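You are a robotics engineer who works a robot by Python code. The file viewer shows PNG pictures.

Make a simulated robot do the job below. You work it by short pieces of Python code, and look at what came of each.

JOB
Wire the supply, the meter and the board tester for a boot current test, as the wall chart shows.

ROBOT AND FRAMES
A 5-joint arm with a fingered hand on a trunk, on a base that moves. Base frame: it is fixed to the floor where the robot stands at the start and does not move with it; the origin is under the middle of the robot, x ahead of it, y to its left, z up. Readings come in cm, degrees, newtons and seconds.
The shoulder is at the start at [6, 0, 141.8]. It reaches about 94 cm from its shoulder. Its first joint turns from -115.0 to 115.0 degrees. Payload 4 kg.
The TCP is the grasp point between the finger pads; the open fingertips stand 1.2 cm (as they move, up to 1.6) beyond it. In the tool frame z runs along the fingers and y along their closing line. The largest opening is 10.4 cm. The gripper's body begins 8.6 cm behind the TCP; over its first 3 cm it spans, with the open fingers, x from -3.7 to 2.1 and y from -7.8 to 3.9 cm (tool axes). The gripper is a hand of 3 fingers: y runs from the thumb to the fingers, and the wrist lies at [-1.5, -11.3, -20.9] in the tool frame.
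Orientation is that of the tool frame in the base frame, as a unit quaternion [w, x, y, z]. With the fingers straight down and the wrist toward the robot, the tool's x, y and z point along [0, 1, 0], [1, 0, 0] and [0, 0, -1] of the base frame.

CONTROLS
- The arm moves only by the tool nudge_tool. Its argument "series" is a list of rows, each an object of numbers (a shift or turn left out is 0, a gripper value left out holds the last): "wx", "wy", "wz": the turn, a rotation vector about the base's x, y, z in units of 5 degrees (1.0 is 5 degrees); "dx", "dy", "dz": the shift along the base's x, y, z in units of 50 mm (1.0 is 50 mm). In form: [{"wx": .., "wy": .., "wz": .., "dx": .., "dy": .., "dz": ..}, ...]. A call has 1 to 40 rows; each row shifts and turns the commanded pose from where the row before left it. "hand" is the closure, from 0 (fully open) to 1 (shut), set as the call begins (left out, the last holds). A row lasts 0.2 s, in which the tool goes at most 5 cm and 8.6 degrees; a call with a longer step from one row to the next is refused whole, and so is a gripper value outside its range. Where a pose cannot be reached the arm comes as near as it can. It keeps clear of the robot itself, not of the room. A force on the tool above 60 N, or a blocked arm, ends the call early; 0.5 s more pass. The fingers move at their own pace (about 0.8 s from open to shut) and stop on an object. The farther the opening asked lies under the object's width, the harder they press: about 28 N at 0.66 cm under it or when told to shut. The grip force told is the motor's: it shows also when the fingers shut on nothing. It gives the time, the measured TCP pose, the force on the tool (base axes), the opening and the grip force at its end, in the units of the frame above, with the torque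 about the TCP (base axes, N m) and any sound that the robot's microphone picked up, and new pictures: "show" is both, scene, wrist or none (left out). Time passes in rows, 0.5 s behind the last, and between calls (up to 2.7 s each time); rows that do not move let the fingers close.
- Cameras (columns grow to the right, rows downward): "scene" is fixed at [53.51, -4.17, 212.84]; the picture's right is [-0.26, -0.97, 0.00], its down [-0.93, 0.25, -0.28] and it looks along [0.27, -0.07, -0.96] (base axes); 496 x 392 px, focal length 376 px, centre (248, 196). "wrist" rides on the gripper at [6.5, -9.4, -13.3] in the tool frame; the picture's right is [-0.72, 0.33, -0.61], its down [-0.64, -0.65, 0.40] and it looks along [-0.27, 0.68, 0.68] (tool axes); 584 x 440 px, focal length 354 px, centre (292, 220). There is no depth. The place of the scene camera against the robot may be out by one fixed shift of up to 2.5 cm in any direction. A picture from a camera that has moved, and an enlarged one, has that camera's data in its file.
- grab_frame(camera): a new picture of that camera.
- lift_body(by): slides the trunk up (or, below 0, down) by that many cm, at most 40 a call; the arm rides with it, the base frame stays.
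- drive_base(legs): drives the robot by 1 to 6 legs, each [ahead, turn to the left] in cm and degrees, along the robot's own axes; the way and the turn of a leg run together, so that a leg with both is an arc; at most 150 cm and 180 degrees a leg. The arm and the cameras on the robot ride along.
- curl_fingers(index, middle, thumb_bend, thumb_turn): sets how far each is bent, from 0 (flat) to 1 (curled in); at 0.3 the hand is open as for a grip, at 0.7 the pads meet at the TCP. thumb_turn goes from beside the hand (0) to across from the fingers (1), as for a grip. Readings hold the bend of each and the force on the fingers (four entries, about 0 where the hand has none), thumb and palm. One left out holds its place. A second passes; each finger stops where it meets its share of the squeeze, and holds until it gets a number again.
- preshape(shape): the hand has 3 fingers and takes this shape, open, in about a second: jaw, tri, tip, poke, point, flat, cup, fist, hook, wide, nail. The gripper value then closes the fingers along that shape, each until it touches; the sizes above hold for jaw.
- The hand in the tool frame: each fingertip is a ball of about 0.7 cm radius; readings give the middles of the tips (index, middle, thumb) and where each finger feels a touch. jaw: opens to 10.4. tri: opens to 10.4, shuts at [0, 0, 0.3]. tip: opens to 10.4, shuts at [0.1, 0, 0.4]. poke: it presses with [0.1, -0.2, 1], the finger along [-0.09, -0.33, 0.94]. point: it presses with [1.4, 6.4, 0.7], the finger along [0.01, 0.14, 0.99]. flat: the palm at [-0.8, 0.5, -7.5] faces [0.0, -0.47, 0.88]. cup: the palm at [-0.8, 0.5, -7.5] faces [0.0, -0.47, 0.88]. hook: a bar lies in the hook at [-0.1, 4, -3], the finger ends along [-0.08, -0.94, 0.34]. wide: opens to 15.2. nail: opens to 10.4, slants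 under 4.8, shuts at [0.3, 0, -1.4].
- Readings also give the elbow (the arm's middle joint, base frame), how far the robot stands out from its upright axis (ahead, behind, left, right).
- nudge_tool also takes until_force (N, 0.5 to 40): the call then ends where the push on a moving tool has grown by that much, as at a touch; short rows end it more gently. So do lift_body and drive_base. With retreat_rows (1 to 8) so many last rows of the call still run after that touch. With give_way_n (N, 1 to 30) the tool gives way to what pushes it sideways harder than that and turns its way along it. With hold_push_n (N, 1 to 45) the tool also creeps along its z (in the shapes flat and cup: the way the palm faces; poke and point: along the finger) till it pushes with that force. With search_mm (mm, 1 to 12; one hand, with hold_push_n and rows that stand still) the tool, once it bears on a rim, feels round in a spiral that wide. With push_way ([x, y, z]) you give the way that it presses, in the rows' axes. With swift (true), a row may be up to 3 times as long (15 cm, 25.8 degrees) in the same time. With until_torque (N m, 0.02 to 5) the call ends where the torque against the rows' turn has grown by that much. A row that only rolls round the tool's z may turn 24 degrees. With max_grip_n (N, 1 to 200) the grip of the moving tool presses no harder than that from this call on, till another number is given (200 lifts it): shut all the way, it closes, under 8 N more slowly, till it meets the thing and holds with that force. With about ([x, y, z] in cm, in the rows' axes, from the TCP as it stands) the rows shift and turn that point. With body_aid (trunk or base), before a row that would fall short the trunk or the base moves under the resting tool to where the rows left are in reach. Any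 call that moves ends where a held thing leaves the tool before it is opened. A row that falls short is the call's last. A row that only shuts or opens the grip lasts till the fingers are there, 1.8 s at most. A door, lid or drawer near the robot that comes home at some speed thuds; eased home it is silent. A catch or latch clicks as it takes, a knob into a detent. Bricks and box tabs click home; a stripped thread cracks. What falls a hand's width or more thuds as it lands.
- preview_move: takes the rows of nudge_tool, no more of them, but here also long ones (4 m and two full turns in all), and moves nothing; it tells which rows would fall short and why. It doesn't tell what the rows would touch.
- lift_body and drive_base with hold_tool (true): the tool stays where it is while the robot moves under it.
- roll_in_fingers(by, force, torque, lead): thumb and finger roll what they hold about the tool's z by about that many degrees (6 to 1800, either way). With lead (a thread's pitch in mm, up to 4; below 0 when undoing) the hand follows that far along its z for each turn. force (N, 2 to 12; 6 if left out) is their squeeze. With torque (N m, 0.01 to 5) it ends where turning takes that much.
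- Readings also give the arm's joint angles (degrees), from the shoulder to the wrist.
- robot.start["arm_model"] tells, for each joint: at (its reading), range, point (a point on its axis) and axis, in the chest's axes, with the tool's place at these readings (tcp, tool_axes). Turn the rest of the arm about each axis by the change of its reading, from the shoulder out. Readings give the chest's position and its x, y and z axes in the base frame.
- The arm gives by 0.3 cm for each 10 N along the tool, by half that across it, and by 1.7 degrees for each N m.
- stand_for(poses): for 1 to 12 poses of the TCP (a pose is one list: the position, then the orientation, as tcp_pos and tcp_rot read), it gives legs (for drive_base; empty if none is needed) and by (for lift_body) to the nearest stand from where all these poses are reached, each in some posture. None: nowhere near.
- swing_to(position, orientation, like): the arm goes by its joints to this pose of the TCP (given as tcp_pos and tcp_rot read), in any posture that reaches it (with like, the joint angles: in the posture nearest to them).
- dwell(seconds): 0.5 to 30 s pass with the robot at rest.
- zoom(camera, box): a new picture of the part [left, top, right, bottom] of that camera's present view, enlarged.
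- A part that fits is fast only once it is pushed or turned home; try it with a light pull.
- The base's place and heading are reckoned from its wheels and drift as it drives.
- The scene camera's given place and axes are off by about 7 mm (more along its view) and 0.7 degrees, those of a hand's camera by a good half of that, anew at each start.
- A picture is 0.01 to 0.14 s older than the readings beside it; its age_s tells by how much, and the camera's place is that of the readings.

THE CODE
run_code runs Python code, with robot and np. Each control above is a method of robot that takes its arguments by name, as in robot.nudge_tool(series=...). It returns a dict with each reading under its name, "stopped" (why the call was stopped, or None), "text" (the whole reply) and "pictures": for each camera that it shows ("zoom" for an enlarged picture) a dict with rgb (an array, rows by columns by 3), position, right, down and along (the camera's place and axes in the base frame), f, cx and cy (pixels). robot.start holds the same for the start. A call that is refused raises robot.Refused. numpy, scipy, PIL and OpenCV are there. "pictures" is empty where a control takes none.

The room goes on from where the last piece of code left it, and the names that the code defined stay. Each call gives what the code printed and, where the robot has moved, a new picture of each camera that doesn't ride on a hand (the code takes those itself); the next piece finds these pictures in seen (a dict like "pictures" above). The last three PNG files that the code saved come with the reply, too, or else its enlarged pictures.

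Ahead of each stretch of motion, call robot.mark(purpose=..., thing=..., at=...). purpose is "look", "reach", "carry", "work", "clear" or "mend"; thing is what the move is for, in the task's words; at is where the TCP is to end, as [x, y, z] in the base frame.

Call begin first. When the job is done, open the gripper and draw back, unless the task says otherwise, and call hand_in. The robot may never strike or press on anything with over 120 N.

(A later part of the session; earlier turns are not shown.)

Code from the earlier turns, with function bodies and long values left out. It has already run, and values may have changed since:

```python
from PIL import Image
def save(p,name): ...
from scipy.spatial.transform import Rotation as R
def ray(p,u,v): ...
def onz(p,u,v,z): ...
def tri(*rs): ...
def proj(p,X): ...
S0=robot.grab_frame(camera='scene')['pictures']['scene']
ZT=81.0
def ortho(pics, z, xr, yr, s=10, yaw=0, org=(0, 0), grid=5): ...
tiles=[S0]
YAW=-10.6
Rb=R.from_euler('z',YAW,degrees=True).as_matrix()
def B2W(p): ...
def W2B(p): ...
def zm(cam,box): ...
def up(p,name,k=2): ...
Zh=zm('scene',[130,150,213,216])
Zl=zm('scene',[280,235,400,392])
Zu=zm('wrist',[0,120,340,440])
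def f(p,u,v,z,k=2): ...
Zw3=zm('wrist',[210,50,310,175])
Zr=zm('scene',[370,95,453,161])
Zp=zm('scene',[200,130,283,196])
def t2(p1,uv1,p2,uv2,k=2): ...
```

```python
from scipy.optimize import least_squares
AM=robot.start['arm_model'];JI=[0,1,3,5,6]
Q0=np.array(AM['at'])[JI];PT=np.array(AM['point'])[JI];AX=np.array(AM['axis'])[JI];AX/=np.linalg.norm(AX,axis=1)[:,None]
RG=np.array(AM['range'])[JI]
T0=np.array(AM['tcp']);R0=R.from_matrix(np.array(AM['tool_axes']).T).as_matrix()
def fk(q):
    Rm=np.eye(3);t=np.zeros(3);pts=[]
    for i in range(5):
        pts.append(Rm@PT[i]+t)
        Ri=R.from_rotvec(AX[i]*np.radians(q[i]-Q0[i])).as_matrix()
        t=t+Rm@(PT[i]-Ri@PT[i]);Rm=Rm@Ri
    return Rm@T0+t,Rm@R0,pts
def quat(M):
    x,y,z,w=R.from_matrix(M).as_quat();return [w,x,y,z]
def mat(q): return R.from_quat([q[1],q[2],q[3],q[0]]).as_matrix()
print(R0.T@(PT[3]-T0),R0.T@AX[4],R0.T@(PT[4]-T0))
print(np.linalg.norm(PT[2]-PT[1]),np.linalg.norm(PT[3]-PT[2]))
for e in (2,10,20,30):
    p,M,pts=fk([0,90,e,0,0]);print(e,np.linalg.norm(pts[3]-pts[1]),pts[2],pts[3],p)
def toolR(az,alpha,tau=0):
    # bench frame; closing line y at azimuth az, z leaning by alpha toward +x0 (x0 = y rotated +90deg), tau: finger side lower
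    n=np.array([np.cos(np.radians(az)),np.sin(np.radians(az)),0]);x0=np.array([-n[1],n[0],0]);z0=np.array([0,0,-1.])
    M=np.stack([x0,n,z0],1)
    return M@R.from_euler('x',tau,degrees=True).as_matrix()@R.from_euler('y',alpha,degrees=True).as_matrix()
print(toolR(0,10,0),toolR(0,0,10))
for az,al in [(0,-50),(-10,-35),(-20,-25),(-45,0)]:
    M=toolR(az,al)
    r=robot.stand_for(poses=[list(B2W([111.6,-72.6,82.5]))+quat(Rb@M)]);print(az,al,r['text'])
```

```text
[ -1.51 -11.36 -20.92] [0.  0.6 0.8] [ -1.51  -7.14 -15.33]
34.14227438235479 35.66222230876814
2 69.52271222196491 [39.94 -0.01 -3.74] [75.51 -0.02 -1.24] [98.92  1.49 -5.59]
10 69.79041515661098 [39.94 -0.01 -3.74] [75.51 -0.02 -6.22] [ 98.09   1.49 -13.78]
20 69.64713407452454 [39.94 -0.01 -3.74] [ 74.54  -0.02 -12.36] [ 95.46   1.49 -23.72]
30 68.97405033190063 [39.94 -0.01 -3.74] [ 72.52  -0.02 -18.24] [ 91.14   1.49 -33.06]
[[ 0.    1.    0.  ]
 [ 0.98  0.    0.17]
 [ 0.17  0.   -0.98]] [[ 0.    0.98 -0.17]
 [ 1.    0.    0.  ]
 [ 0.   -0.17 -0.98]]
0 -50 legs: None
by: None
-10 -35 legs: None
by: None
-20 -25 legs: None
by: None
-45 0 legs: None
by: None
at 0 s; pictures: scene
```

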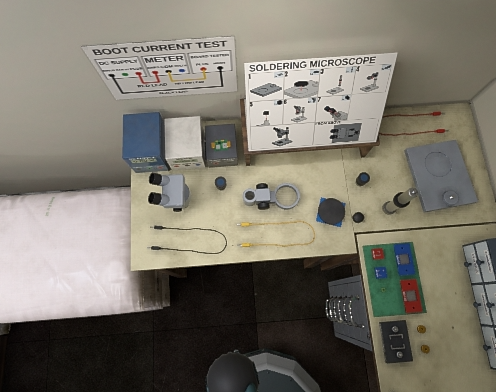

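```python
def legs_end(legs,st=(-0.32,-0.21,-0.1)):
    x,y,h=st
    for a,t in legs:
        for i in range(50):
            h+=t/100;x+=a/50*np.cos(np.radians(h));y+=a/50*np.sin(np.radians(h));h+=t/100
    p=W2B([x,y,0]);return np.array([p[0],p[1],h-YAW])
def rollR(psi,e,rho):
    r=np.array([np.cos(np.radians(psi)),np.sin(np.radians(psi)),0]);l=np.array([-r[1],r[0],0]);u=np.array([0,0,1.])
    e=np.radians(e);rho=np.radians(rho)
    a=np.cos(e)*r-np.sin(e)*u;n=np.sin(e)*r+np.cos(e)*u;n=np.cos(rho)*n+np.sin(rho)*l
    y=0.6018*a+0.7986*n;z=0.7986*a-0.6018*n
    return np.stack([np.cross(y,z),y,z],1)
import time
for P,psi,e,rho in [([111.6,-72.6,82.5],-50,10,0),([111.6,-72.6,82.5],-50,25,0),([111.6,-72.6,82.5],-45,25,0),([111.6,-72.6,82.5],-55,25,0),([105,-65,82.5],-50,25,0),([100,-58,82.5],-50,25,0),([95,-50,82.5],-48,25,0),([102,27,86],0,82,90),([130,5,100],0,25,0),([140,5,100],0,25,0)]:
    t=time.time();r=robot.stand_for(poses=[list(B2W(P))+quat(Rb@rollR(psi,e,rho))]);print(P,psi,e,r['text'].replace('\n',' '),legs_end(r['legs']) if r['legs'] is not None else None,round(time.time()-t,1))
```

```text
[111.6, -72.6, 82.5] -50 10 legs: None by: None None 0.3
[111.6, -72.6, 82.5] -50 25 legs: None by: None None 0.3
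[111.6, -72.6, 82.5] -45 25 legs: None by: None None 0.5
[111.6, -72.6, 82.5] -55 25 legs: None by: None None 0.3
[105, -65, 82.5] -50 25 legs: None by: None None 0.4
[100, -58, 82.5] -50 25 legs: [[0.0, -9.5], [45.62, 0.0], [0.0, -20.5]] by: -30.0 [ 45.34   0.53 -19.5 ] 0.4
[95, -50, 82.5] -48 25 legs: [[37.5, 0.0], [0.0, -15.0]] by: -40.0 [36.6   6.57 -4.5 ] 0.5
[102, 27, 86] 0 82 legs: None by: None None 0.6
[130, 5, 100] 0 25 legs: [[0.0, -8.1], [53.03, 0.0], [0.0, 8.1]] by: -10.0 [52.71  1.96 10.5 ] 0.5
[140, 5, 100] 0 25 legs: [[0.0, -7.1], [60.47, 0.0], [0.0, -7.9]] by: -20.0 [60.09  3.32 -4.5 ] 0.3
at 0 s; pictures: scene
```

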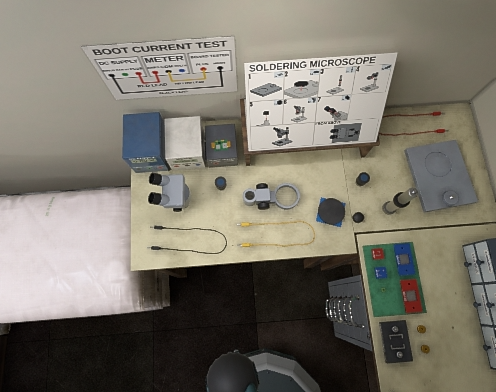

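```python
robot.mark(purpose='reach',thing='microscope head in front of the sockets',at=[71,2.7,95.5])
last=robot.drive_base(legs=[[37,0]]);print(last['text'])
LOG=[]
def snap(tag,name=None,st=None):
    r=robot.grab_frame(camera='wrist');p=r['pictures']['wrist']
    s=st or last
    d=dict(tag=tag,pic=p,pos=np.array(s['tcp_pos']),rot=mat(s['tcp_rot']),base=s['robot x, y, heading'],zooms=[])
    LOG.append(d)
    if name: up(p,name)
    return d
d=snap('standA','a.png')
Zb=zm('scene',[130,235,400,392]);up(Zb,'b.png')
```

```text
time_s: 2.2
tcp_pos: [71.8, 2.15, 95.43]
tcp_rot: [0.155, 0.689, 0.683, 0.187]
wrist_force: [0.0, -0.5, 0.9]
ft_torque: [0.0, 0.02, 0.01]
gripper_width: 10.36
grip_force: 0.0
shape: jaw
bend: [0.3, 0.3, 0.3, 0.97]
finger forces: [0.0, 0.0, 0.0, 0.0, 0.0, 0.1]
fingertips: [[0.57, 5.81, 0.31], [-1.11, 5.86, 0.44], [-0.02, -5.86, 0.19]]
joint angles: [-2.0, 96.5, 0.0, 133.4, 0.0, -115.1, 3.0]
elbow: [76.54, 0.53, 134.42]
trunk travel left (down, up): [-93.1, 5.9]
robot x, y, heading: [37.46, -0.49, -0.8]
stands out: [46.7, 28.6, 32.6, 32.6]
chest position: [37.34, -0.03, 141.82]
chest axes: [[1.0, -0.0098, -0.0017], [0.0098, 1.0, -0.0001], [0.0017, 0.0001, 1.0]]
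at 2 s; pictures: scene, a.png, b.png
```

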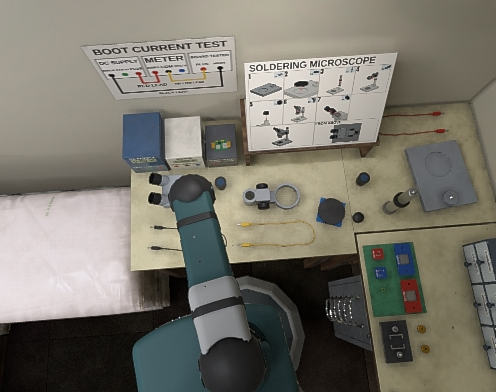

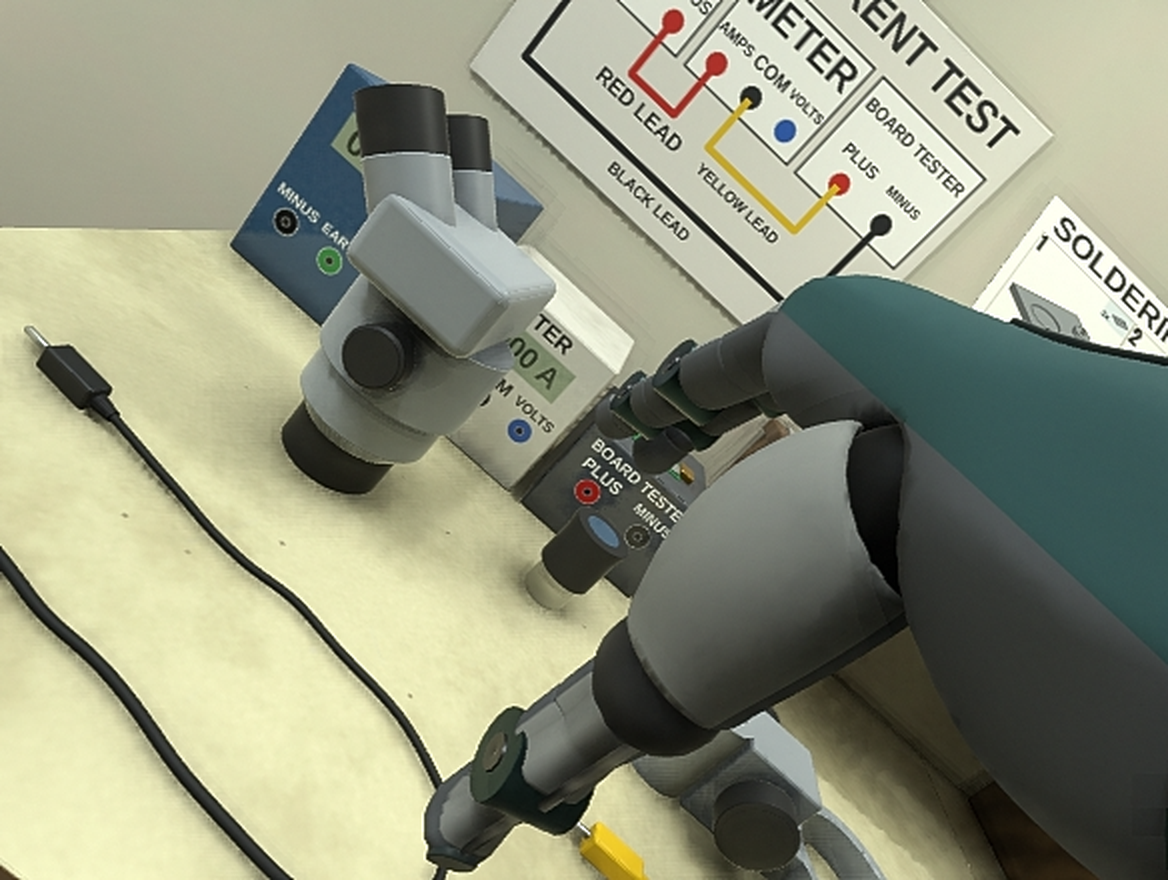

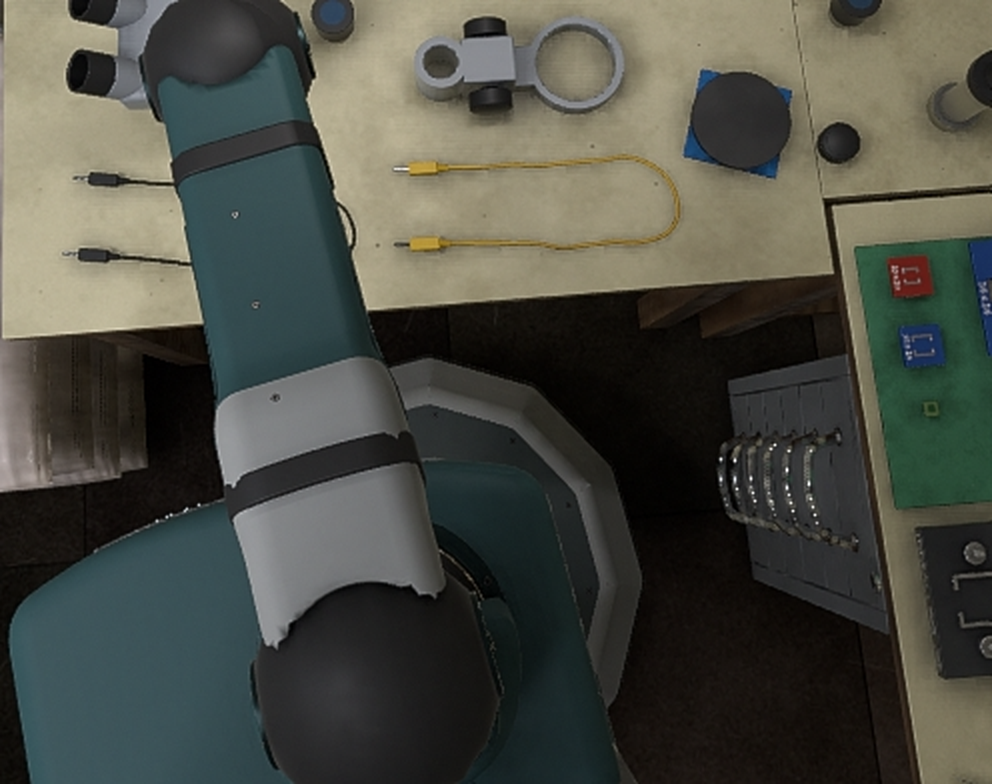

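```python
bx=np.array([37.4,-0.3])
for z in (0,15,25,35):
    P=np.array([onz(Zb,u/2,v/2,z)[:2] for u,v in [(428,358),(533,384),(612,462),(643,575),(617,690)]])
    s=least_squares(lambda c:np.linalg.norm(P-c[:2],axis=1)-c[2],[37,0,30]);print(z,s.x,s.fun,(P-bx).round(1).tolist())
for z in (120,128,132):
    print('chest',z,[(onz(Zb,u/2,v/2,z)[:2]-bx).round(1).tolist() for u,v in [(535,470),(420,460),(220,500),(15,610),(25,780),(615,770)]])
print('shoulder',onz(Zb,378/2,705/2,141.8),'elbow',onz(Zb,226/2,62/2,134.4))
A1=zm('wrist',[105,25,330,260]);up(A1,'a.png');d['zooms'].append(A1)
A2=zm('wrist',[230,170,360,310]);up(A2,'b.png');d['zooms'].append(A2)
Zc=zm('scene',[110,290,330,392]);up(Zc,'c.png')
```

```text
0 [39.34 -0.5  30.3 ] [-0.02  0.01  0.06 -0.09  0.04] [[31.4, -7.1], [23.7, -21.3], [9.9, -29.5], [-6.3, -29.3], [-20.0, -21.1]]
15 [40.34 -0.76 28.17] [-0.02  0.01  0.05 -0.08  0.04] [[30.4, -6.8], [23.1, -20.1], [10.3, -27.7], [-4.8, -27.5], [-17.5, -19.9]]
25 [41.01 -0.93 26.74] [-0.02  0.01  0.05 -0.08  0.04] [[29.6, -6.7], [22.8, -19.3], [10.6, -26.5], [-3.7, -26.3], [-15.8, -19.1]]
35 [41.67 -1.1  25.32] [-0.02  0.01  0.05 -0.08  0.03] [[28.9, -6.5], [22.4, -18.5], [10.9, -25.3], [-2.6, -25.1], [-14.1, -18.3]]
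chest 120 [[14.2, -10.1], [16.7, -3.1], [17.6, 9.9], [14.5, 23.7], [4.8, 24.8], [-3.9, -10.0]]
chest 128 [[14.4, -9.6], [16.6, -3.2], [17.5, 8.7], [14.6, 21.3], [5.8, 22.4], [-2.2, -9.4]]
chest 132 [[14.4, -9.3], [16.6, -3.2], [17.4, 8.1], [14.7, 20.2], [6.3, 21.1], [-1.3, -9.2]]
shoulder [ 43.73   1.15 141.8 ] elbow [ 78.81   1.79 134.4 ]
at 2 s; pictures: a.png, b.png, c.png
```

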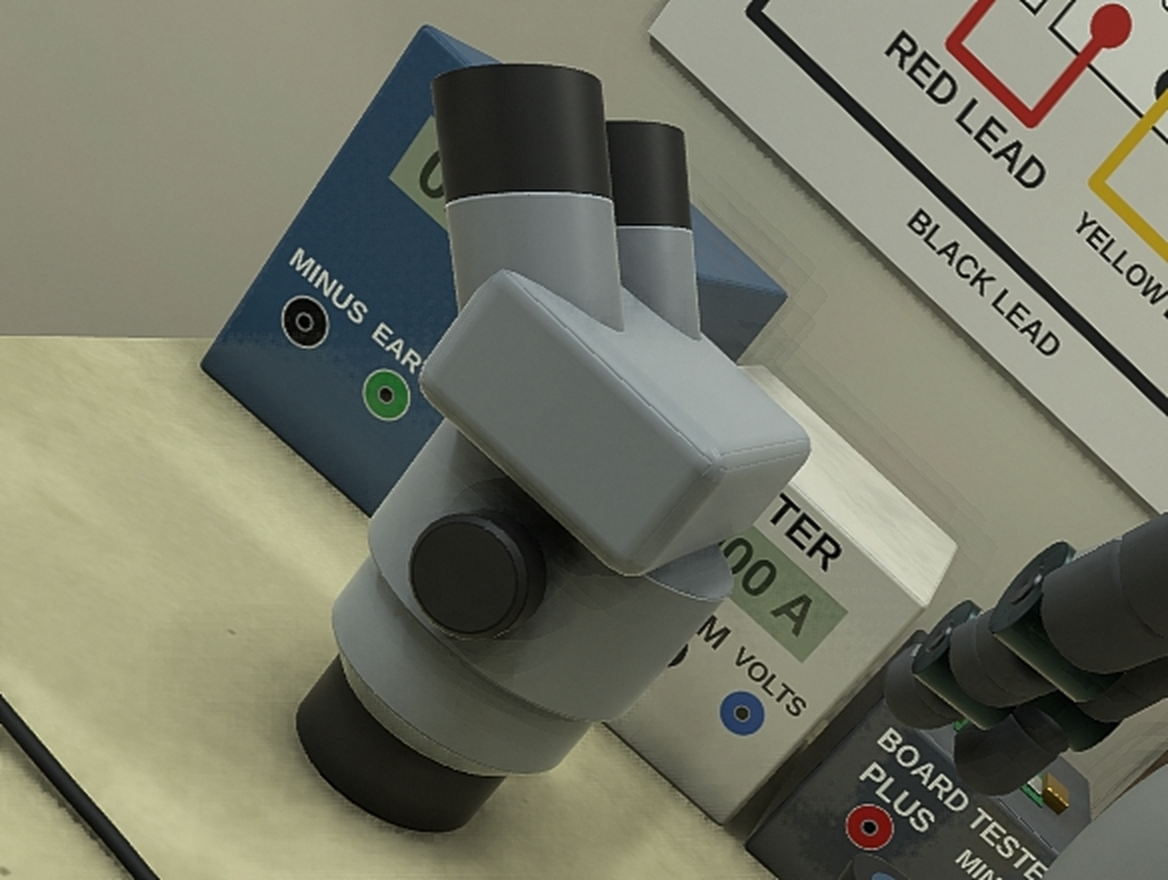

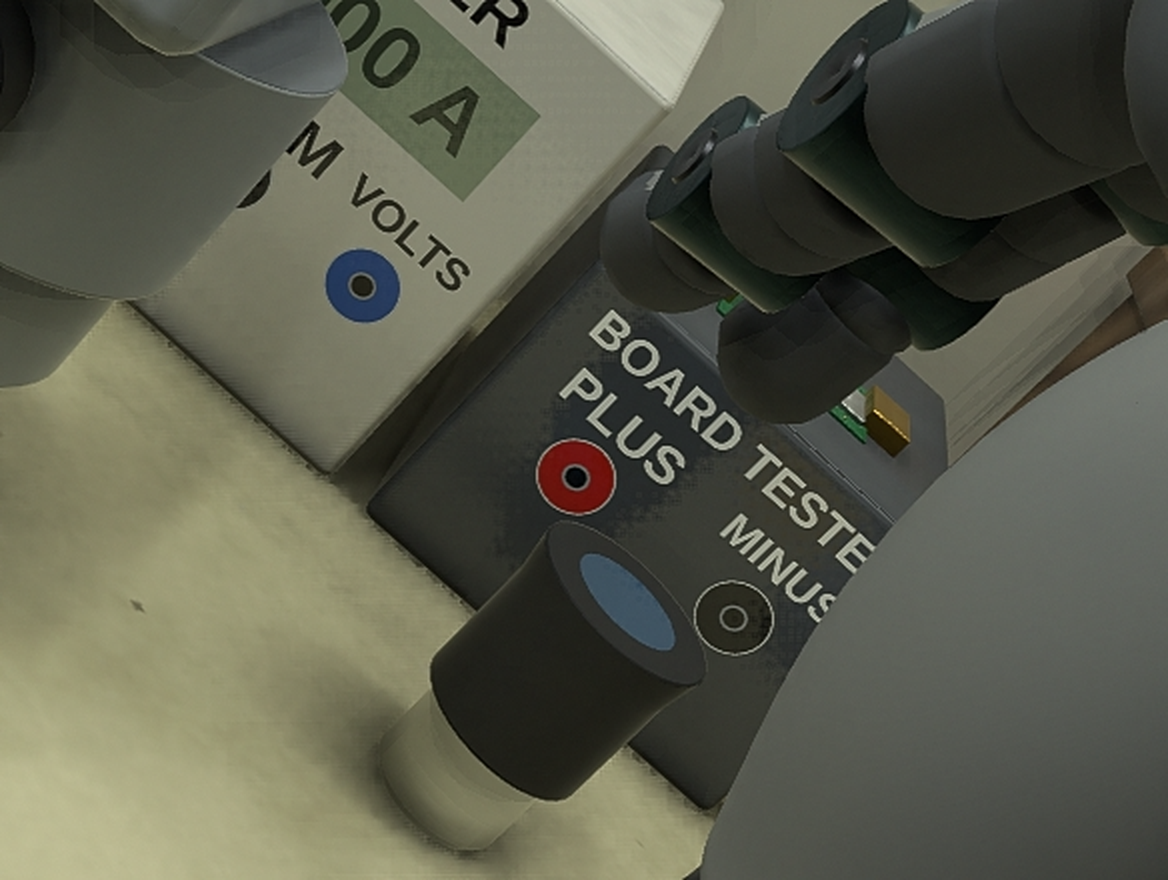

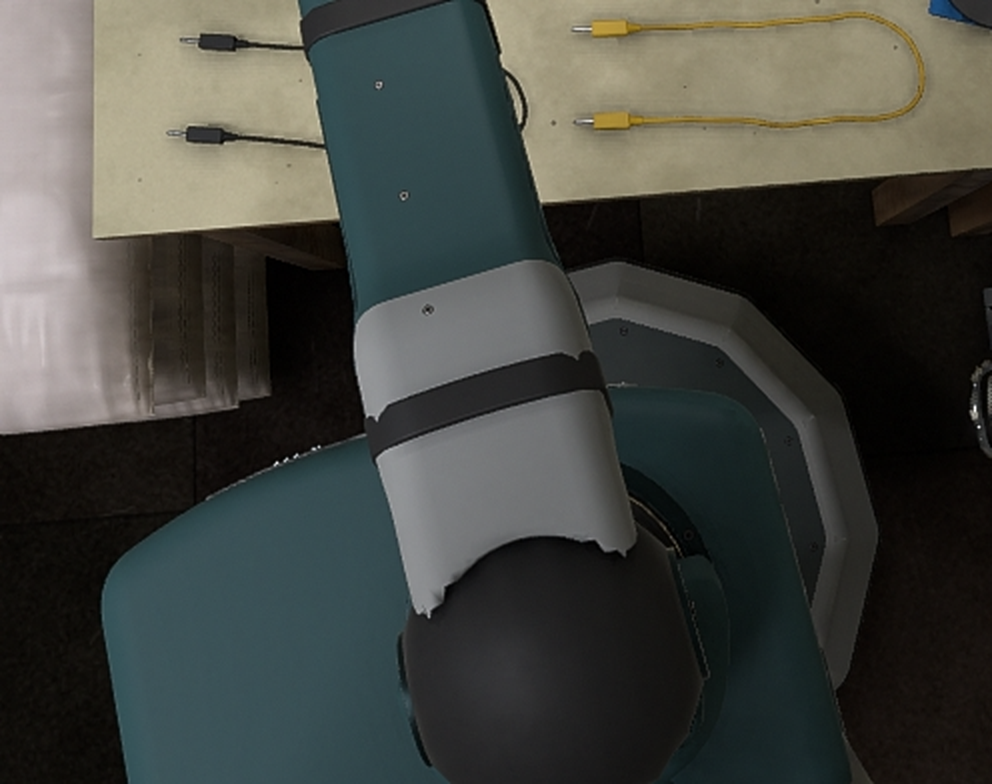

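```python
st=tuple(last['robot x, y, heading'])
for P,psi,e,rho in [([111.6,-72.6,82.5],-50,10,0),([111.6,-72.6,82.5],-52,20,0),([111.6,-72.6,82.5],-52,28,45),([111.6,-72.6,82.5],-55,25,0),([111.6,-72.6,82.5],-48,25,0),([109,-69,82.5],-52,22,0),([105,-65,82.5],-52,25,0),([145,5,100],0,25,0),([150,5,100],0,25,0),([160,5,100],0,25,0),([30,-90,100],-90,25,0),([30,-100,100],-90,25,0),([30,-110,100],-90,25,0),([20,120,100],90,25,0)]:
    r=robot.stand_for(poses=[list(B2W(P))+quat(Rb@rollR(psi,e,rho))]);print(P,psi,e,r['text'].replace('\n',' '),legs_end(r['legs'],st) if r['legs'] is not None else None)
for n,a,b in [('minus',(222,334),(305,321)),('earth',(309,414),(386,395)),('volts',(695,768),(742,713)),('boxNR',(710,425),(714,465)),('boxFR',(776,440),(807,440)),('boxNL',(527,262),(503,273)),('knob',(482,535),(468,577))]:
    print(n,t2(Zw3,a,A1,b))
for n,a,b in [('minus',(107,227),(305,321)),('earth',(234,218),(386,395)),('volts',(810,176),(742,713)),('boxNR',(632,652),(714,465)),('boxFR',(634,295),(807,440)),('boxNL',(388,660),(503,273)),('knob',(567,718),(468,577)),('supplyBL',(72,273),(203,367))]:
    print(n,t2(Zh,a,A1,b))
print('T+',t2(Zp,(192,397),A2,(576,476)),'T-',t2(Zp,(351,386),A2,(733,617)),'eye top',t2(Zp,(247,618),A2,(627,601)),'tester BL',t2(Zp,(108,446),A2,(369,511)))
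```

```text
[111.6, -72.6, 82.5] -50 10 legs: None by: None None
[111.6, -72.6, 82.5] -52 20 legs: None by: None None
[111.6, -72.6, 82.5] -52 28 legs: None by: None None
[111.6, -72.6, 82.5] -55 25 legs: None by: None None
[111.6, -72.6, 82.5] -48 25 legs: None by: None None
[109, -69, 82.5] -52 22 legs: None by: None None
[105, -65, 82.5] -52 25 legs: [[0.0, -45.0], [10.61, 0.0], [0.0, 30.0]] by: -40.0 [45.58  0.29 -5.2 ]
[145, 5, 100] 0 25 legs: [[0.0, -18.4], [23.72, 0.0], [0.0, 3.4]] by: -30.0 [60.36  2.86 -5.2 ]
[150, 5, 100] 0 25 legs: [[0.0, -18.4], [23.72, 0.0], [0.0, 3.4]] by: -20.0 [60.36  2.86 -5.2 ]
[160, 5, 100] 0 25 legs: None by: None None
[30, -90, 100] -90 25 legs: [[0.0, 26.6], [-16.77, 0.0], [0.0, -56.6]] by: -20.0 [ 23.41  -3.54 -20.2 ]
[30, -100, 100] -90 25 legs: None by: None None
[30, -110, 100] -90 25 legs: None by: None None
[20, 120, 100] 90 25 legs: [[0.0, -68.2], [-40.39, 0.0], [0.0, 83.2]] by: -30.0 [15.75 40.81 24.8 ]
minus (array([100.94,  39.73,  86.38]), [0.19, 0.19])
earth (array([100.37,  35.73,  86.53]), [0.19, 0.19])
volts (array([99.21, 18.68, 86.94]), [0.05, 0.05])
boxNR (array([80.84, 22.43, 97.1 ]), [0.01, 0.01])
boxFR (array([90.41, 22.31, 97.15]), [0.02, 0.02])
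boxNL (array([82.89, 28.77, 96.67]), [0.13, 0.13])
knob (array([83.02, 25.42, 90.83]), [0.08, 0.08])
minus (array([103.43,  41.08,  85.37]), [0.37, 0.37])
earth (array([103.44,  37.16,  85.35]), [0.45, 0.45])
volts (array([103.18,  19.35,  85.64]), [0.73, 0.73])
boxNR (array([85.87, 23.68, 96.02]), [0.56, 0.56])
boxFR (array([95.95, 23.35, 96.3 ]), [0.51, 0.51])
boxNL (array([86.28, 30.37, 95.86]), [0.5, 0.5])
knob (array([85.88, 26.58, 89.62]), [0.57, 0.57])
supplyBL (array([103.68,  43.38,  81.05]), [0.37, 0.37])
T+ (array([103.06,  12.79,  85.78]), [0.81, 0.81]) T- (array([102.92,   7.92,  85.88]), [0.88, 0.88]) eye top (array([95.3 , 11.43, 87.37]), [0.83, 0.83]) tester BL (array([103.33,  15.72,  81.52]), [0.84, 0.84])
at 2 s; pictures: scene
```

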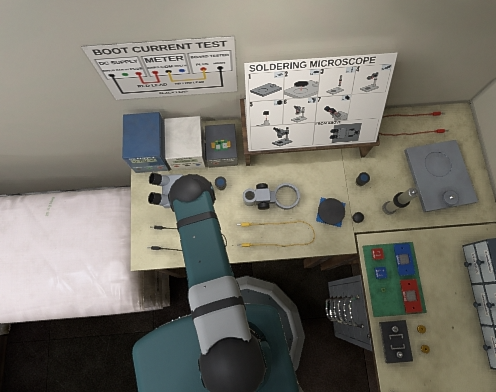

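```python
WR=np.array([-1.51,-11.36,-20.92])
def rolR(psi,e,rho): return rollR(psi,e,rho)
def shoulderB(s=None):
    s=s or last
    C=np.array(s['chest axes']).T
    return W2B(np.array(s['chest position'])+C@np.array([6,0,0.]))
def headingB(s=None):
    s=s or last
    a=s['chest axes'][0];return np.degrees(np.arctan2(a[1],a[0]))-YAW
def psi_for(P,e,rho,S):
    dl=(rollR(0,e,rho)@WR)[1]
    v=np.array(P[:2])-S[:2]
    return np.degrees(np.arctan2(v[1],v[0])+np.arcsin(dl/np.linalg.norm(v)))
def poseB(P,e,rho,S=None):
    S=shoulderB() if S is None else S
    return rollR(psi_for(P,e,rho,S),e,rho)
def er_of(M,P,S=None):
    S=shoulderB() if S is None else S
    W=np.array(P)+M@WR;v=W-S;psi=np.arctan2(v[1],v[0])
    r=np.array([np.cos(psi),np.sin(psi),0]);l=np.array([-r[1],r[0],0]);u=np.array([0,0,1.])
    a=M@np.array([0,.6018,.7986]);e=np.arctan2(-a[2],a@r)
    n0=np.sin(e)*r+np.cos(e)*u;n=M@np.array([0,.7986,-.6018])
    return np.degrees(e),np.degrees(np.arctan2(n@l,n@n0))
def cur(s=None):
    s=s or last
    return W2B(s['tcp_pos']),Rb.T@mat(s['tcp_rot'])
def solve_er(P,res,x0=(53,0),S=None):
    s=least_squares(lambda x:res(poseB(P,x[0],x[1],S)),x0);return s.x,s.fun
def azv(az): return np.array([np.cos(np.radians(az)),np.sin(np.radians(az)),0])
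def reachinfo(P,e,rho,S=None):
    S=shoulderB() if S is None else S
    M=poseB(P,e,rho,S);W=np.array(P)+M@WR
    return dict(psi=round(psi_for(P,e,rho,S),1),wrist=W.round(1),dist=round(np.linalg.norm(W-S),1),cam=(np.array(P)+M@np.array([6.5,-9.4,-13.3])).round(1))
from scipy.interpolate import PchipInterpolator
def plan(wps,v=3.5,w=6.5,minrows=2,start=None):
    # wps: list of (x,y,z,e,rho) in bench axes. smooth path, eased.
    P0,M0=start or cur();S=shoulderB()
    K=np.array([list(P0)+list(er_of(M0,P0))]+[list(a) for a in wps],float)
    seg=np.maximum(np.linalg.norm(np.diff(K[:,:3],axis=0),axis=1)/v,np.linalg.norm(np.diff(K[:,3:],axis=0),axis=1)/w)+1e-3
    t=np.r_[0,np.cumsum(seg)]
    fI=PchipInterpolator(t,K) if len(K)>2 else (lambda x:K[0]+np.outer(np.atleast_1d(x)/t[-1],K[1]-K[0]))
    tt=np.linspace(0,t[-1],300);D=fI(tt);Ms=R.from_matrix([poseB(k[:3],k[3],k[4],S) for k in D])
    ds=np.maximum(np.linalg.norm(np.diff(D[:,:3],axis=0),axis=1)/v,np.degrees((Ms[1:]*Ms[:-1].inv()).magnitude())/w)+1e-6
    s=np.r_[0,np.cumsum(ds)];L=s[-1]
    n=max(minrows,int(np.ceil(L+2)))
    wt=np.minimum(1,np.minimum(np.arange(1,n+1),np.arange(n,0,-1))/3.);ss=np.cumsum(wt)/wt.sum()*L
    D=fI(np.interp(ss,s,tt))
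    return [(k[:3],poseB(k[:3],k[3],k[4],S)) for k in D],(P0,M0)
def rows_of(poses,st):
    P,M=st;rows=[]
    for P1,M1 in poses:
        dp=Rb@(P1-P)/5;dw=Rb@R.from_matrix(M1@M.T).as_rotvec(degrees=True)/5
        rows.append(dict(dx=float(dp[0]),dy=float(dp[1]),dz=float(dp[2]),wx=float(dw[0]),wy=float(dw[1]),wz=float(dw[2])));P,M=P1,M1
    return rows
def rep(r=None,goal=None):
    r=r or last;P,M=cur(r)
    print('t',r['time_s'],'stop',r['stopped'],'P',P,'er',np.round(er_of(M,P),1),'F',W2B(r['wrist_force']),'T',W2B(r['ft_torque']),'w',r['gripper_width'],'g',r['grip_force'],'q',r['joint angles'],'Sz',r['chest position'][2])
    if goal is not None: print('   err',P-goal[0],R.from_matrix(M@goal[1].T).as_rotvec(degrees=True))
    ex=[l for l in r['text'].split('\n') if l.split(':')[0] not in ('time_s','tcp_pos','tcp_rot','wrist_force','ft_torque','gripper_width','grip_force','shape','bend','fingertips','joint angles','elbow','trunk travel left (down, up)','robot x, y, heading','stands out','chest position','chest axes')]
    print('   ',' | '.join(ex))
def go(wps,v=3.5,w=6.5,minrows=2,dry=False,tail=0,**kw):
    global last
    poses,st=plan(wps,v,w,minrows);rows=rows_of(poses,st)+[dict(dx=0)]*tail
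    if dry:
        print(len(rows),robot.preview_move(series=rows[:40])['text']);return poses
    for i in range(0,len(rows),40):
        last=robot.nudge_tool(series=rows[i:i+40],**kw)
        if last['stopped']: break
    rep(last,poses[-1]);return last
print(shoulderB(),headingB(),cur()[0],er_of(cur()[1],cur()[0]))
PH=np.array([90.3,26.5,95.0])
erH,_=solve_er(PH,lambda M:M[:,1]-azv(-1));print(erH,_,reachinfo(PH,*erH));print(poseB(PH,*erH))
go([(80,19.5,110,*erH)],dry=True);
```

```text
[ 42.62   7.89 141.81] 10.038519335179151 [70.18 15.32 95.43] (np.float64(24.976505024402258), np.float64(-2.5256273366904463))
[ 50.42 -24.27] [-0.  0.  0.] {'psi': np.float64(18.2), 'wrist': array([ 78.8,  19.8, 114.8]), 'dist': np.float64(46.7), 'cam': array([ 81. ,  29.5, 109.5])}
[[ 0.02  1.    0.  ]
 [ 0.96 -0.02  0.26]
 [ 0.26  0.   -0.97]]
8 every row is in reach
fingertips at the last pose, as now bent (base frame): [[87.8, 3.5, 110.0], [87.4, 1.9, 109.5], [76.4, 6.3, 109.9]]
at 2 s; pictures: scene
```

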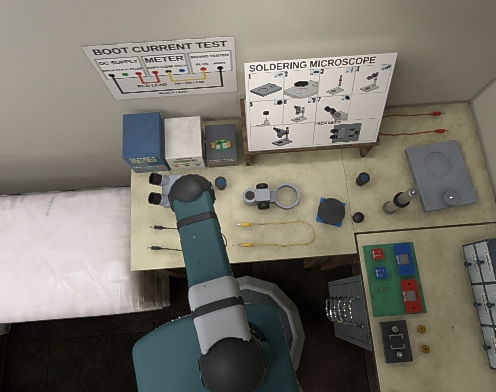

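```python
robot.mark(purpose='reach',thing='microscope head in front of the sockets',at=list(B2W(PH)))
go([(81,21,106,*erH)])
last=robot.preshape(shape='wide');rep();print(last['fingertips'])
d2=snap('preHead1','a.png')
```

```text
t 4.1 stop None P [ 80.83  21.03 106.37] er [ 50.3 -24.4] F [0.07 0.72 0.4 ] T [ 0.03 -0.01  0.02] w 10.38 g 0.0 q [-5.0, 47.9, 0.0, 138.7, 0.0, -46.4, 24.3] Sz 141.83
   err [-0.17  0.03  0.37] [ 0.07 -0.16  0.11]
    finger forces: [0.0, 0.1, 0.0, 0.0, 0.0, 0.1] | joints allow a turn about the tool's z of: [0.0, 0.0]
t 5.0 stop None P [ 80.81  21.08 106.34] er [ 50.3 -24.3] F [-0.69 -0.13 -0.8 ] T [ 0.01  0.03 -0.05] w 15.01 g 0.1 q [-5.1, 48.0, 0.0, 138.8, 0.0, -46.6, 24.3] Sz 141.83
    finger forces: [0.0, 0.0, 0.0, 0.0, 0.1, 0.0]
[[0.51, 8.18, -1.32], [-1.13, 8.22, -1.27], [0.11, -8.33, -1.38]]
at 5 s; pictures: scene, a.png
```

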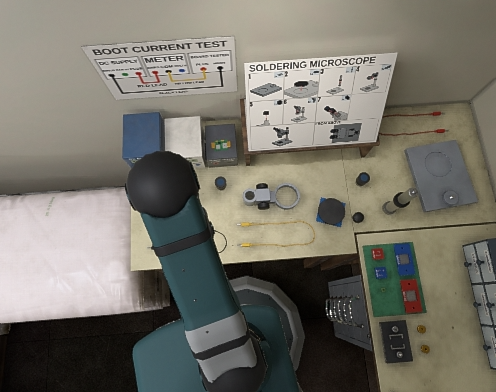

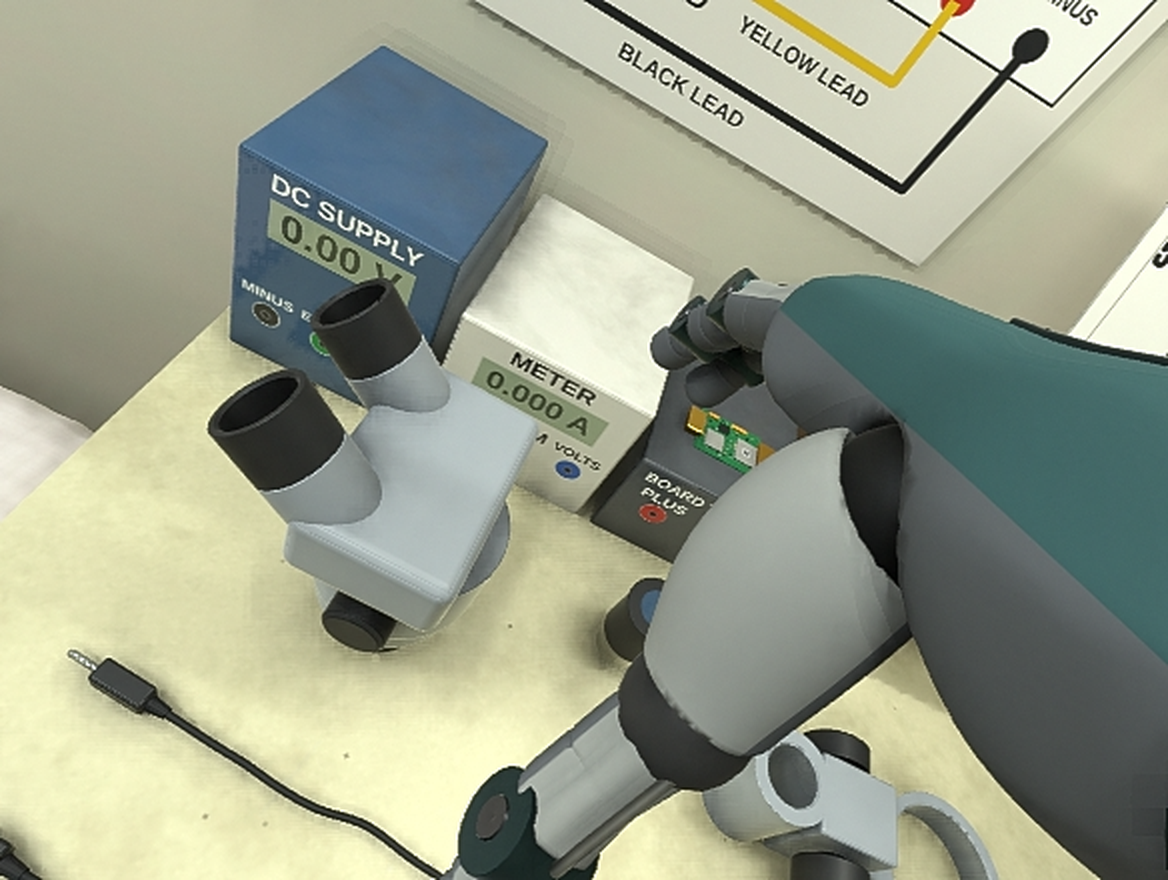

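```python
B1=zm('wrist',[90,110,350,330]);up(B1,'a.png');d2['zooms'].append(B1)
def pB(p,X): return proj(p,B2W(X))
for n,a,b in [('minus',(305,321),(265,314)),('volts',(742,713),(568,469)),('boxNR',(714,465),(446,601)),('boxFR',(807,440),(535,421)),('boxNL',(503,273),(288,525)),('knob',(468,577),(352,628)),('supplyBL',(203,367),(231,340)),('supplyTL',(424,27),(240,147))]:
    print(n,t2(A1,a,d2['pic'],b))
print('T+',t2(A2,(576,476),d2['pic'],(653,514)))
print('plug tip',t2(d['pic'],(29,329),d2['pic'],(70,654)))
print('speck',t2(d['pic'],(282,543),d2['pic'],(347,756)),t2(d['pic'],(124,515),d2['pic'],(205,817)))
```

```text
minus (array([100.86,  39.55,  86.31]), [0.03, 0.03])
volts (array([101.14,  18.67,  86.26]), [0.04, 0.04])
boxNR (array([83.96, 22.87, 96.39]), [0.02, 0.02])
boxFR (array([93.99, 22.69, 96.56]), [0.05, 0.05])
boxNL (array([83.99, 29.13, 96.35]), [0.09, 0.09])
knob (array([84.  , 25.6 , 90.39]), [0.03, 0.03])
supplyBL (array([101.  ,  41.66,  82.28]), [0.02, 0.02])
supplyTL (array([100.74,  41.7 ,  96.86]), [0.01, 0.01])
T+ (array([101.03,  12.3 ,  86.34]), [0.05, 0.05])
plug tip (array([80.59, 36.45, 82.59]), [0.02, 0.02])
speck (array([81.55, 23.09, 81.92]), [0.02, 0.02]) (array([76.98, 27.54, 81.87]), [0.03, 0.03])
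at 5 s; pictures: a.png
```

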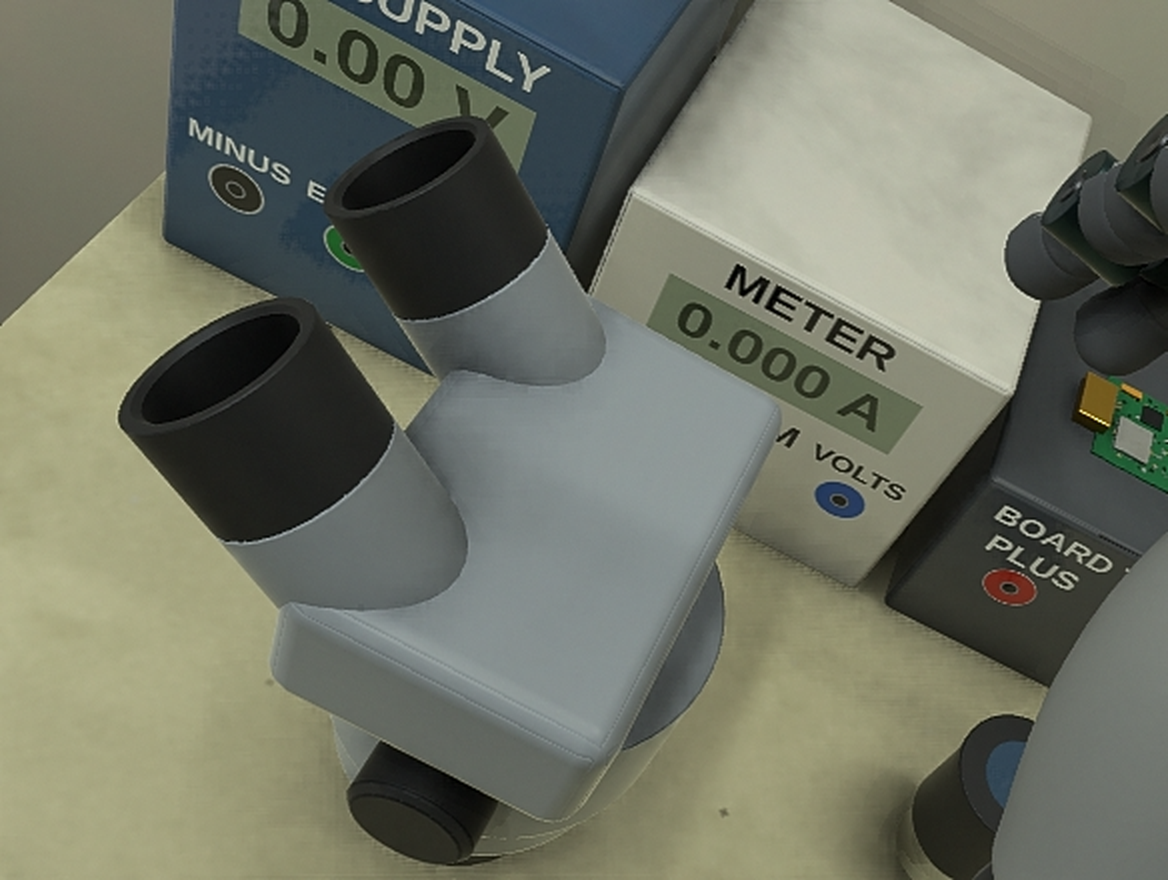

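```python
PH=np.array([89.0,25.6,94.8])
erH,_=solve_er(PH,lambda M:M[:,1]-azv(-1));MH=poseB(PH,*erH);print(erH,reachinfo(PH,*erH))
robot.mark(purpose='reach',thing='microscope head in front of the sockets',at=list(B2W(PH)))
go([(*(PH-MH[:,2]*9+[-0.5,0,0]),*erH),(*(PH-MH[:,2]*4),*erH),(*PH,*erH)],v=2.2)
d3=snap('atHead','a.png')
```

```text
[ 50.54 -23.72] {'psi': np.float64(17.7), 'wrist': array([ 77.5,  19. , 114.6]), 'dist': np.float64(45.7), 'cam': array([ 79.7,  28.6, 109.3])}
t 7.6 stop None P [89.02 25.47 94.51] er [ 50.3 -23.7] F [-0.26 -0.76 -0.1 ] T [ 0.    0.   -0.04] w 15.1 g 0.0 q [-7.7, 70.2, 0.0, 110.1, 0.0, -40.0, 23.8] Sz 141.83
   err [ 0.02 -0.13 -0.29] [ 0.15 -0.18 -0.13]
    finger forces: [0.0, 0.0, 0.0, 0.0, 0.2, 0.0] | joints allow a turn about the tool's z of: [0.0, 0.0]
at 8 s; pictures: scene, a.png
```

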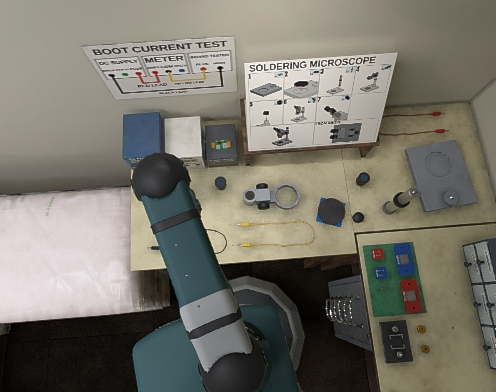

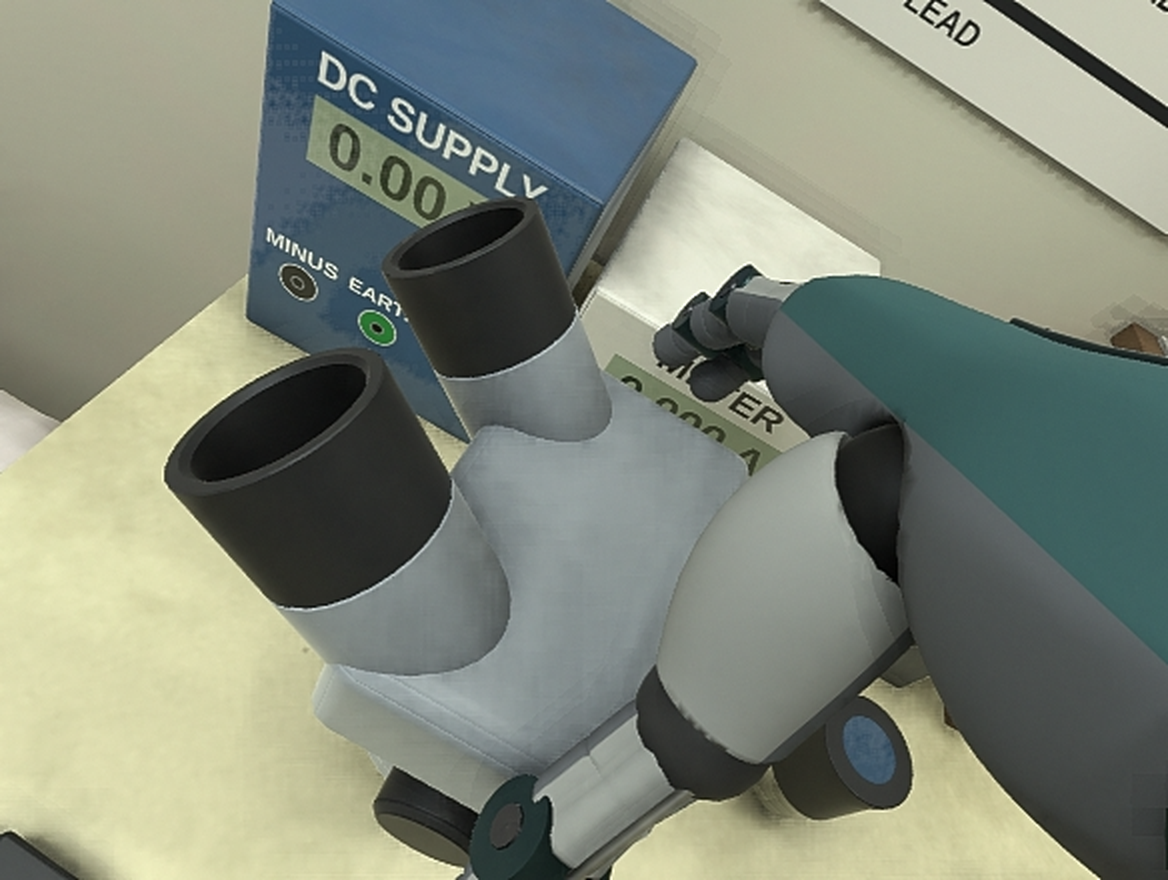

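```python
last=robot.nudge_tool(series=[dict(dz=0.03),dict(dz=0.03)]+[dict(dx=0)]*3,hand=1.0);rep();print(last['fingertips'],last['bend'])
d4=snap('gripHead','a.png')
```

```text
t 9.1 stop None P [88.98 25.56 94.94] er [ 50.3 -23.9] F [ 1.94 -0.04  0.9 ] T [ 0.02 -0.09 -0.05] w 12.9 g 0.0 q [-7.7, 69.6, 0.0, 110.6, 0.0, -39.8, 24.0] Sz 141.83
    mean force: [0.16, -0.32, 0.02] | finger forces: [1.9, 0.0, 0.0, 0.0, 0.0, 0.0] | touch: [[0.69, 5.08, -1.78], -, -] | joints allow a turn about the tool's z of: [0.0, 0.0]
[[0.62, 6.38, 0.07], [-1.16, 6.25, 0.25], [-0.02, -8.32, -1.31]] [0.27, 0.28, 0.0, 1.0]
at 9 s; pictures: scene, a.png
```

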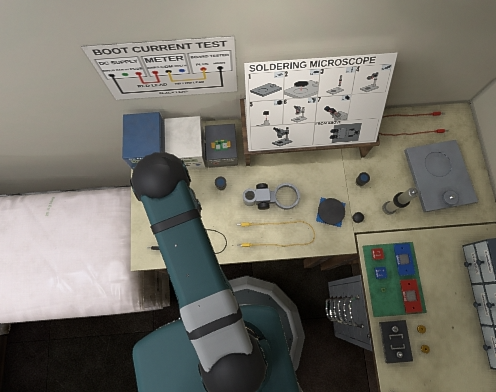

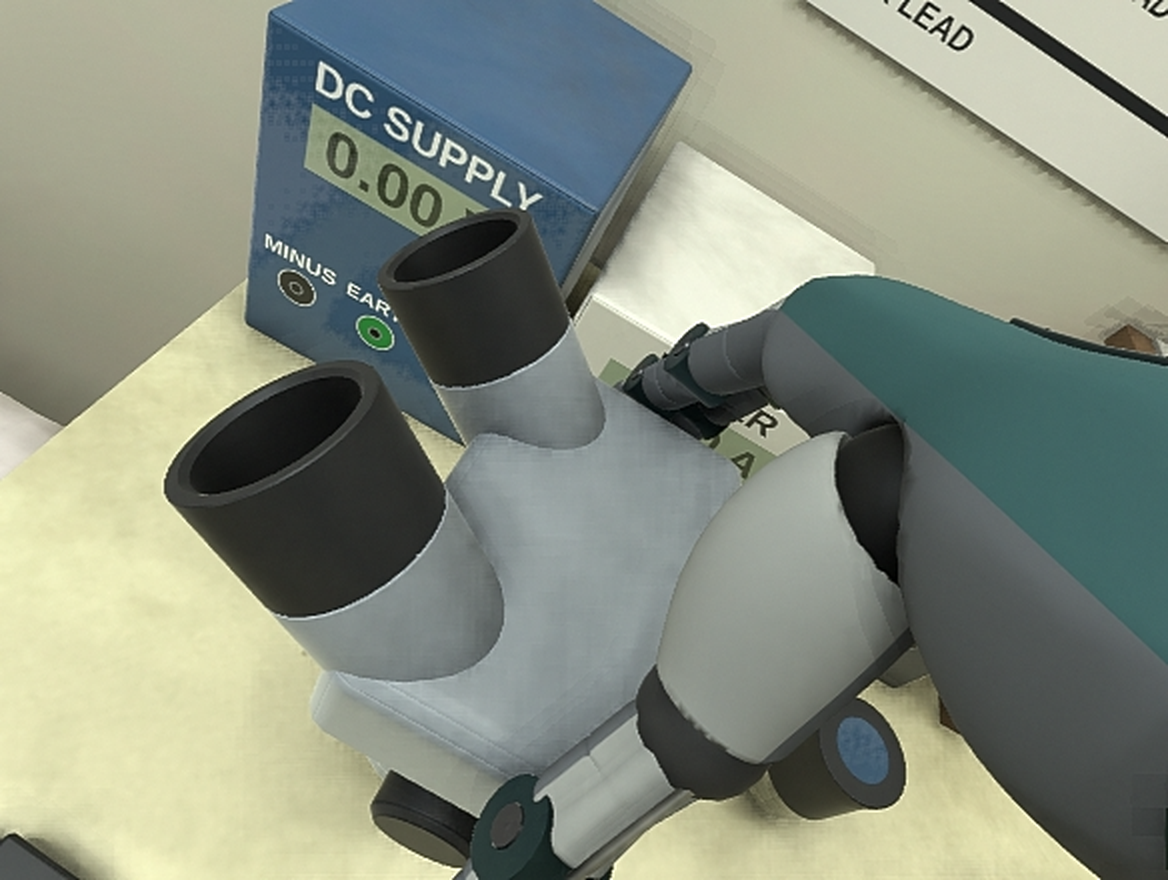

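```python
last=robot.dwell(seconds=0.5);rep();print(last['fingertips'],last['bend'])
d4=snap('gripHead2','a.png')
```

```text
t 10.1 stop None P [89.23 25.47 95.22] er [ 50.  -23.8] F [ 3.72 -0.32  8.9 ] T [-0.03 -0.04 -0.02] w 10.89 g 28.0 q [-7.6, 69.2, 0.0, 110.7, 0.0, -39.9, 23.9] Sz 141.84
    mean force: [3.92, -0.88, 5.82] | finger forces: [28.9, 4.0, 0.1, 0.1, 27.3, 0.0] | touch: [[0.73, 4.07, -1.67], [-1.1, 4.21, 0.42], [0.18, -6.54, -1.54]]
[[0.61, 5.36, 0.42], [-1.04, 4.59, 0.37], [0.21, -7.32, -0.62]] [0.33, 0.39, 0.0, 1.0]
at 10 s; pictures: scene, a.png
```

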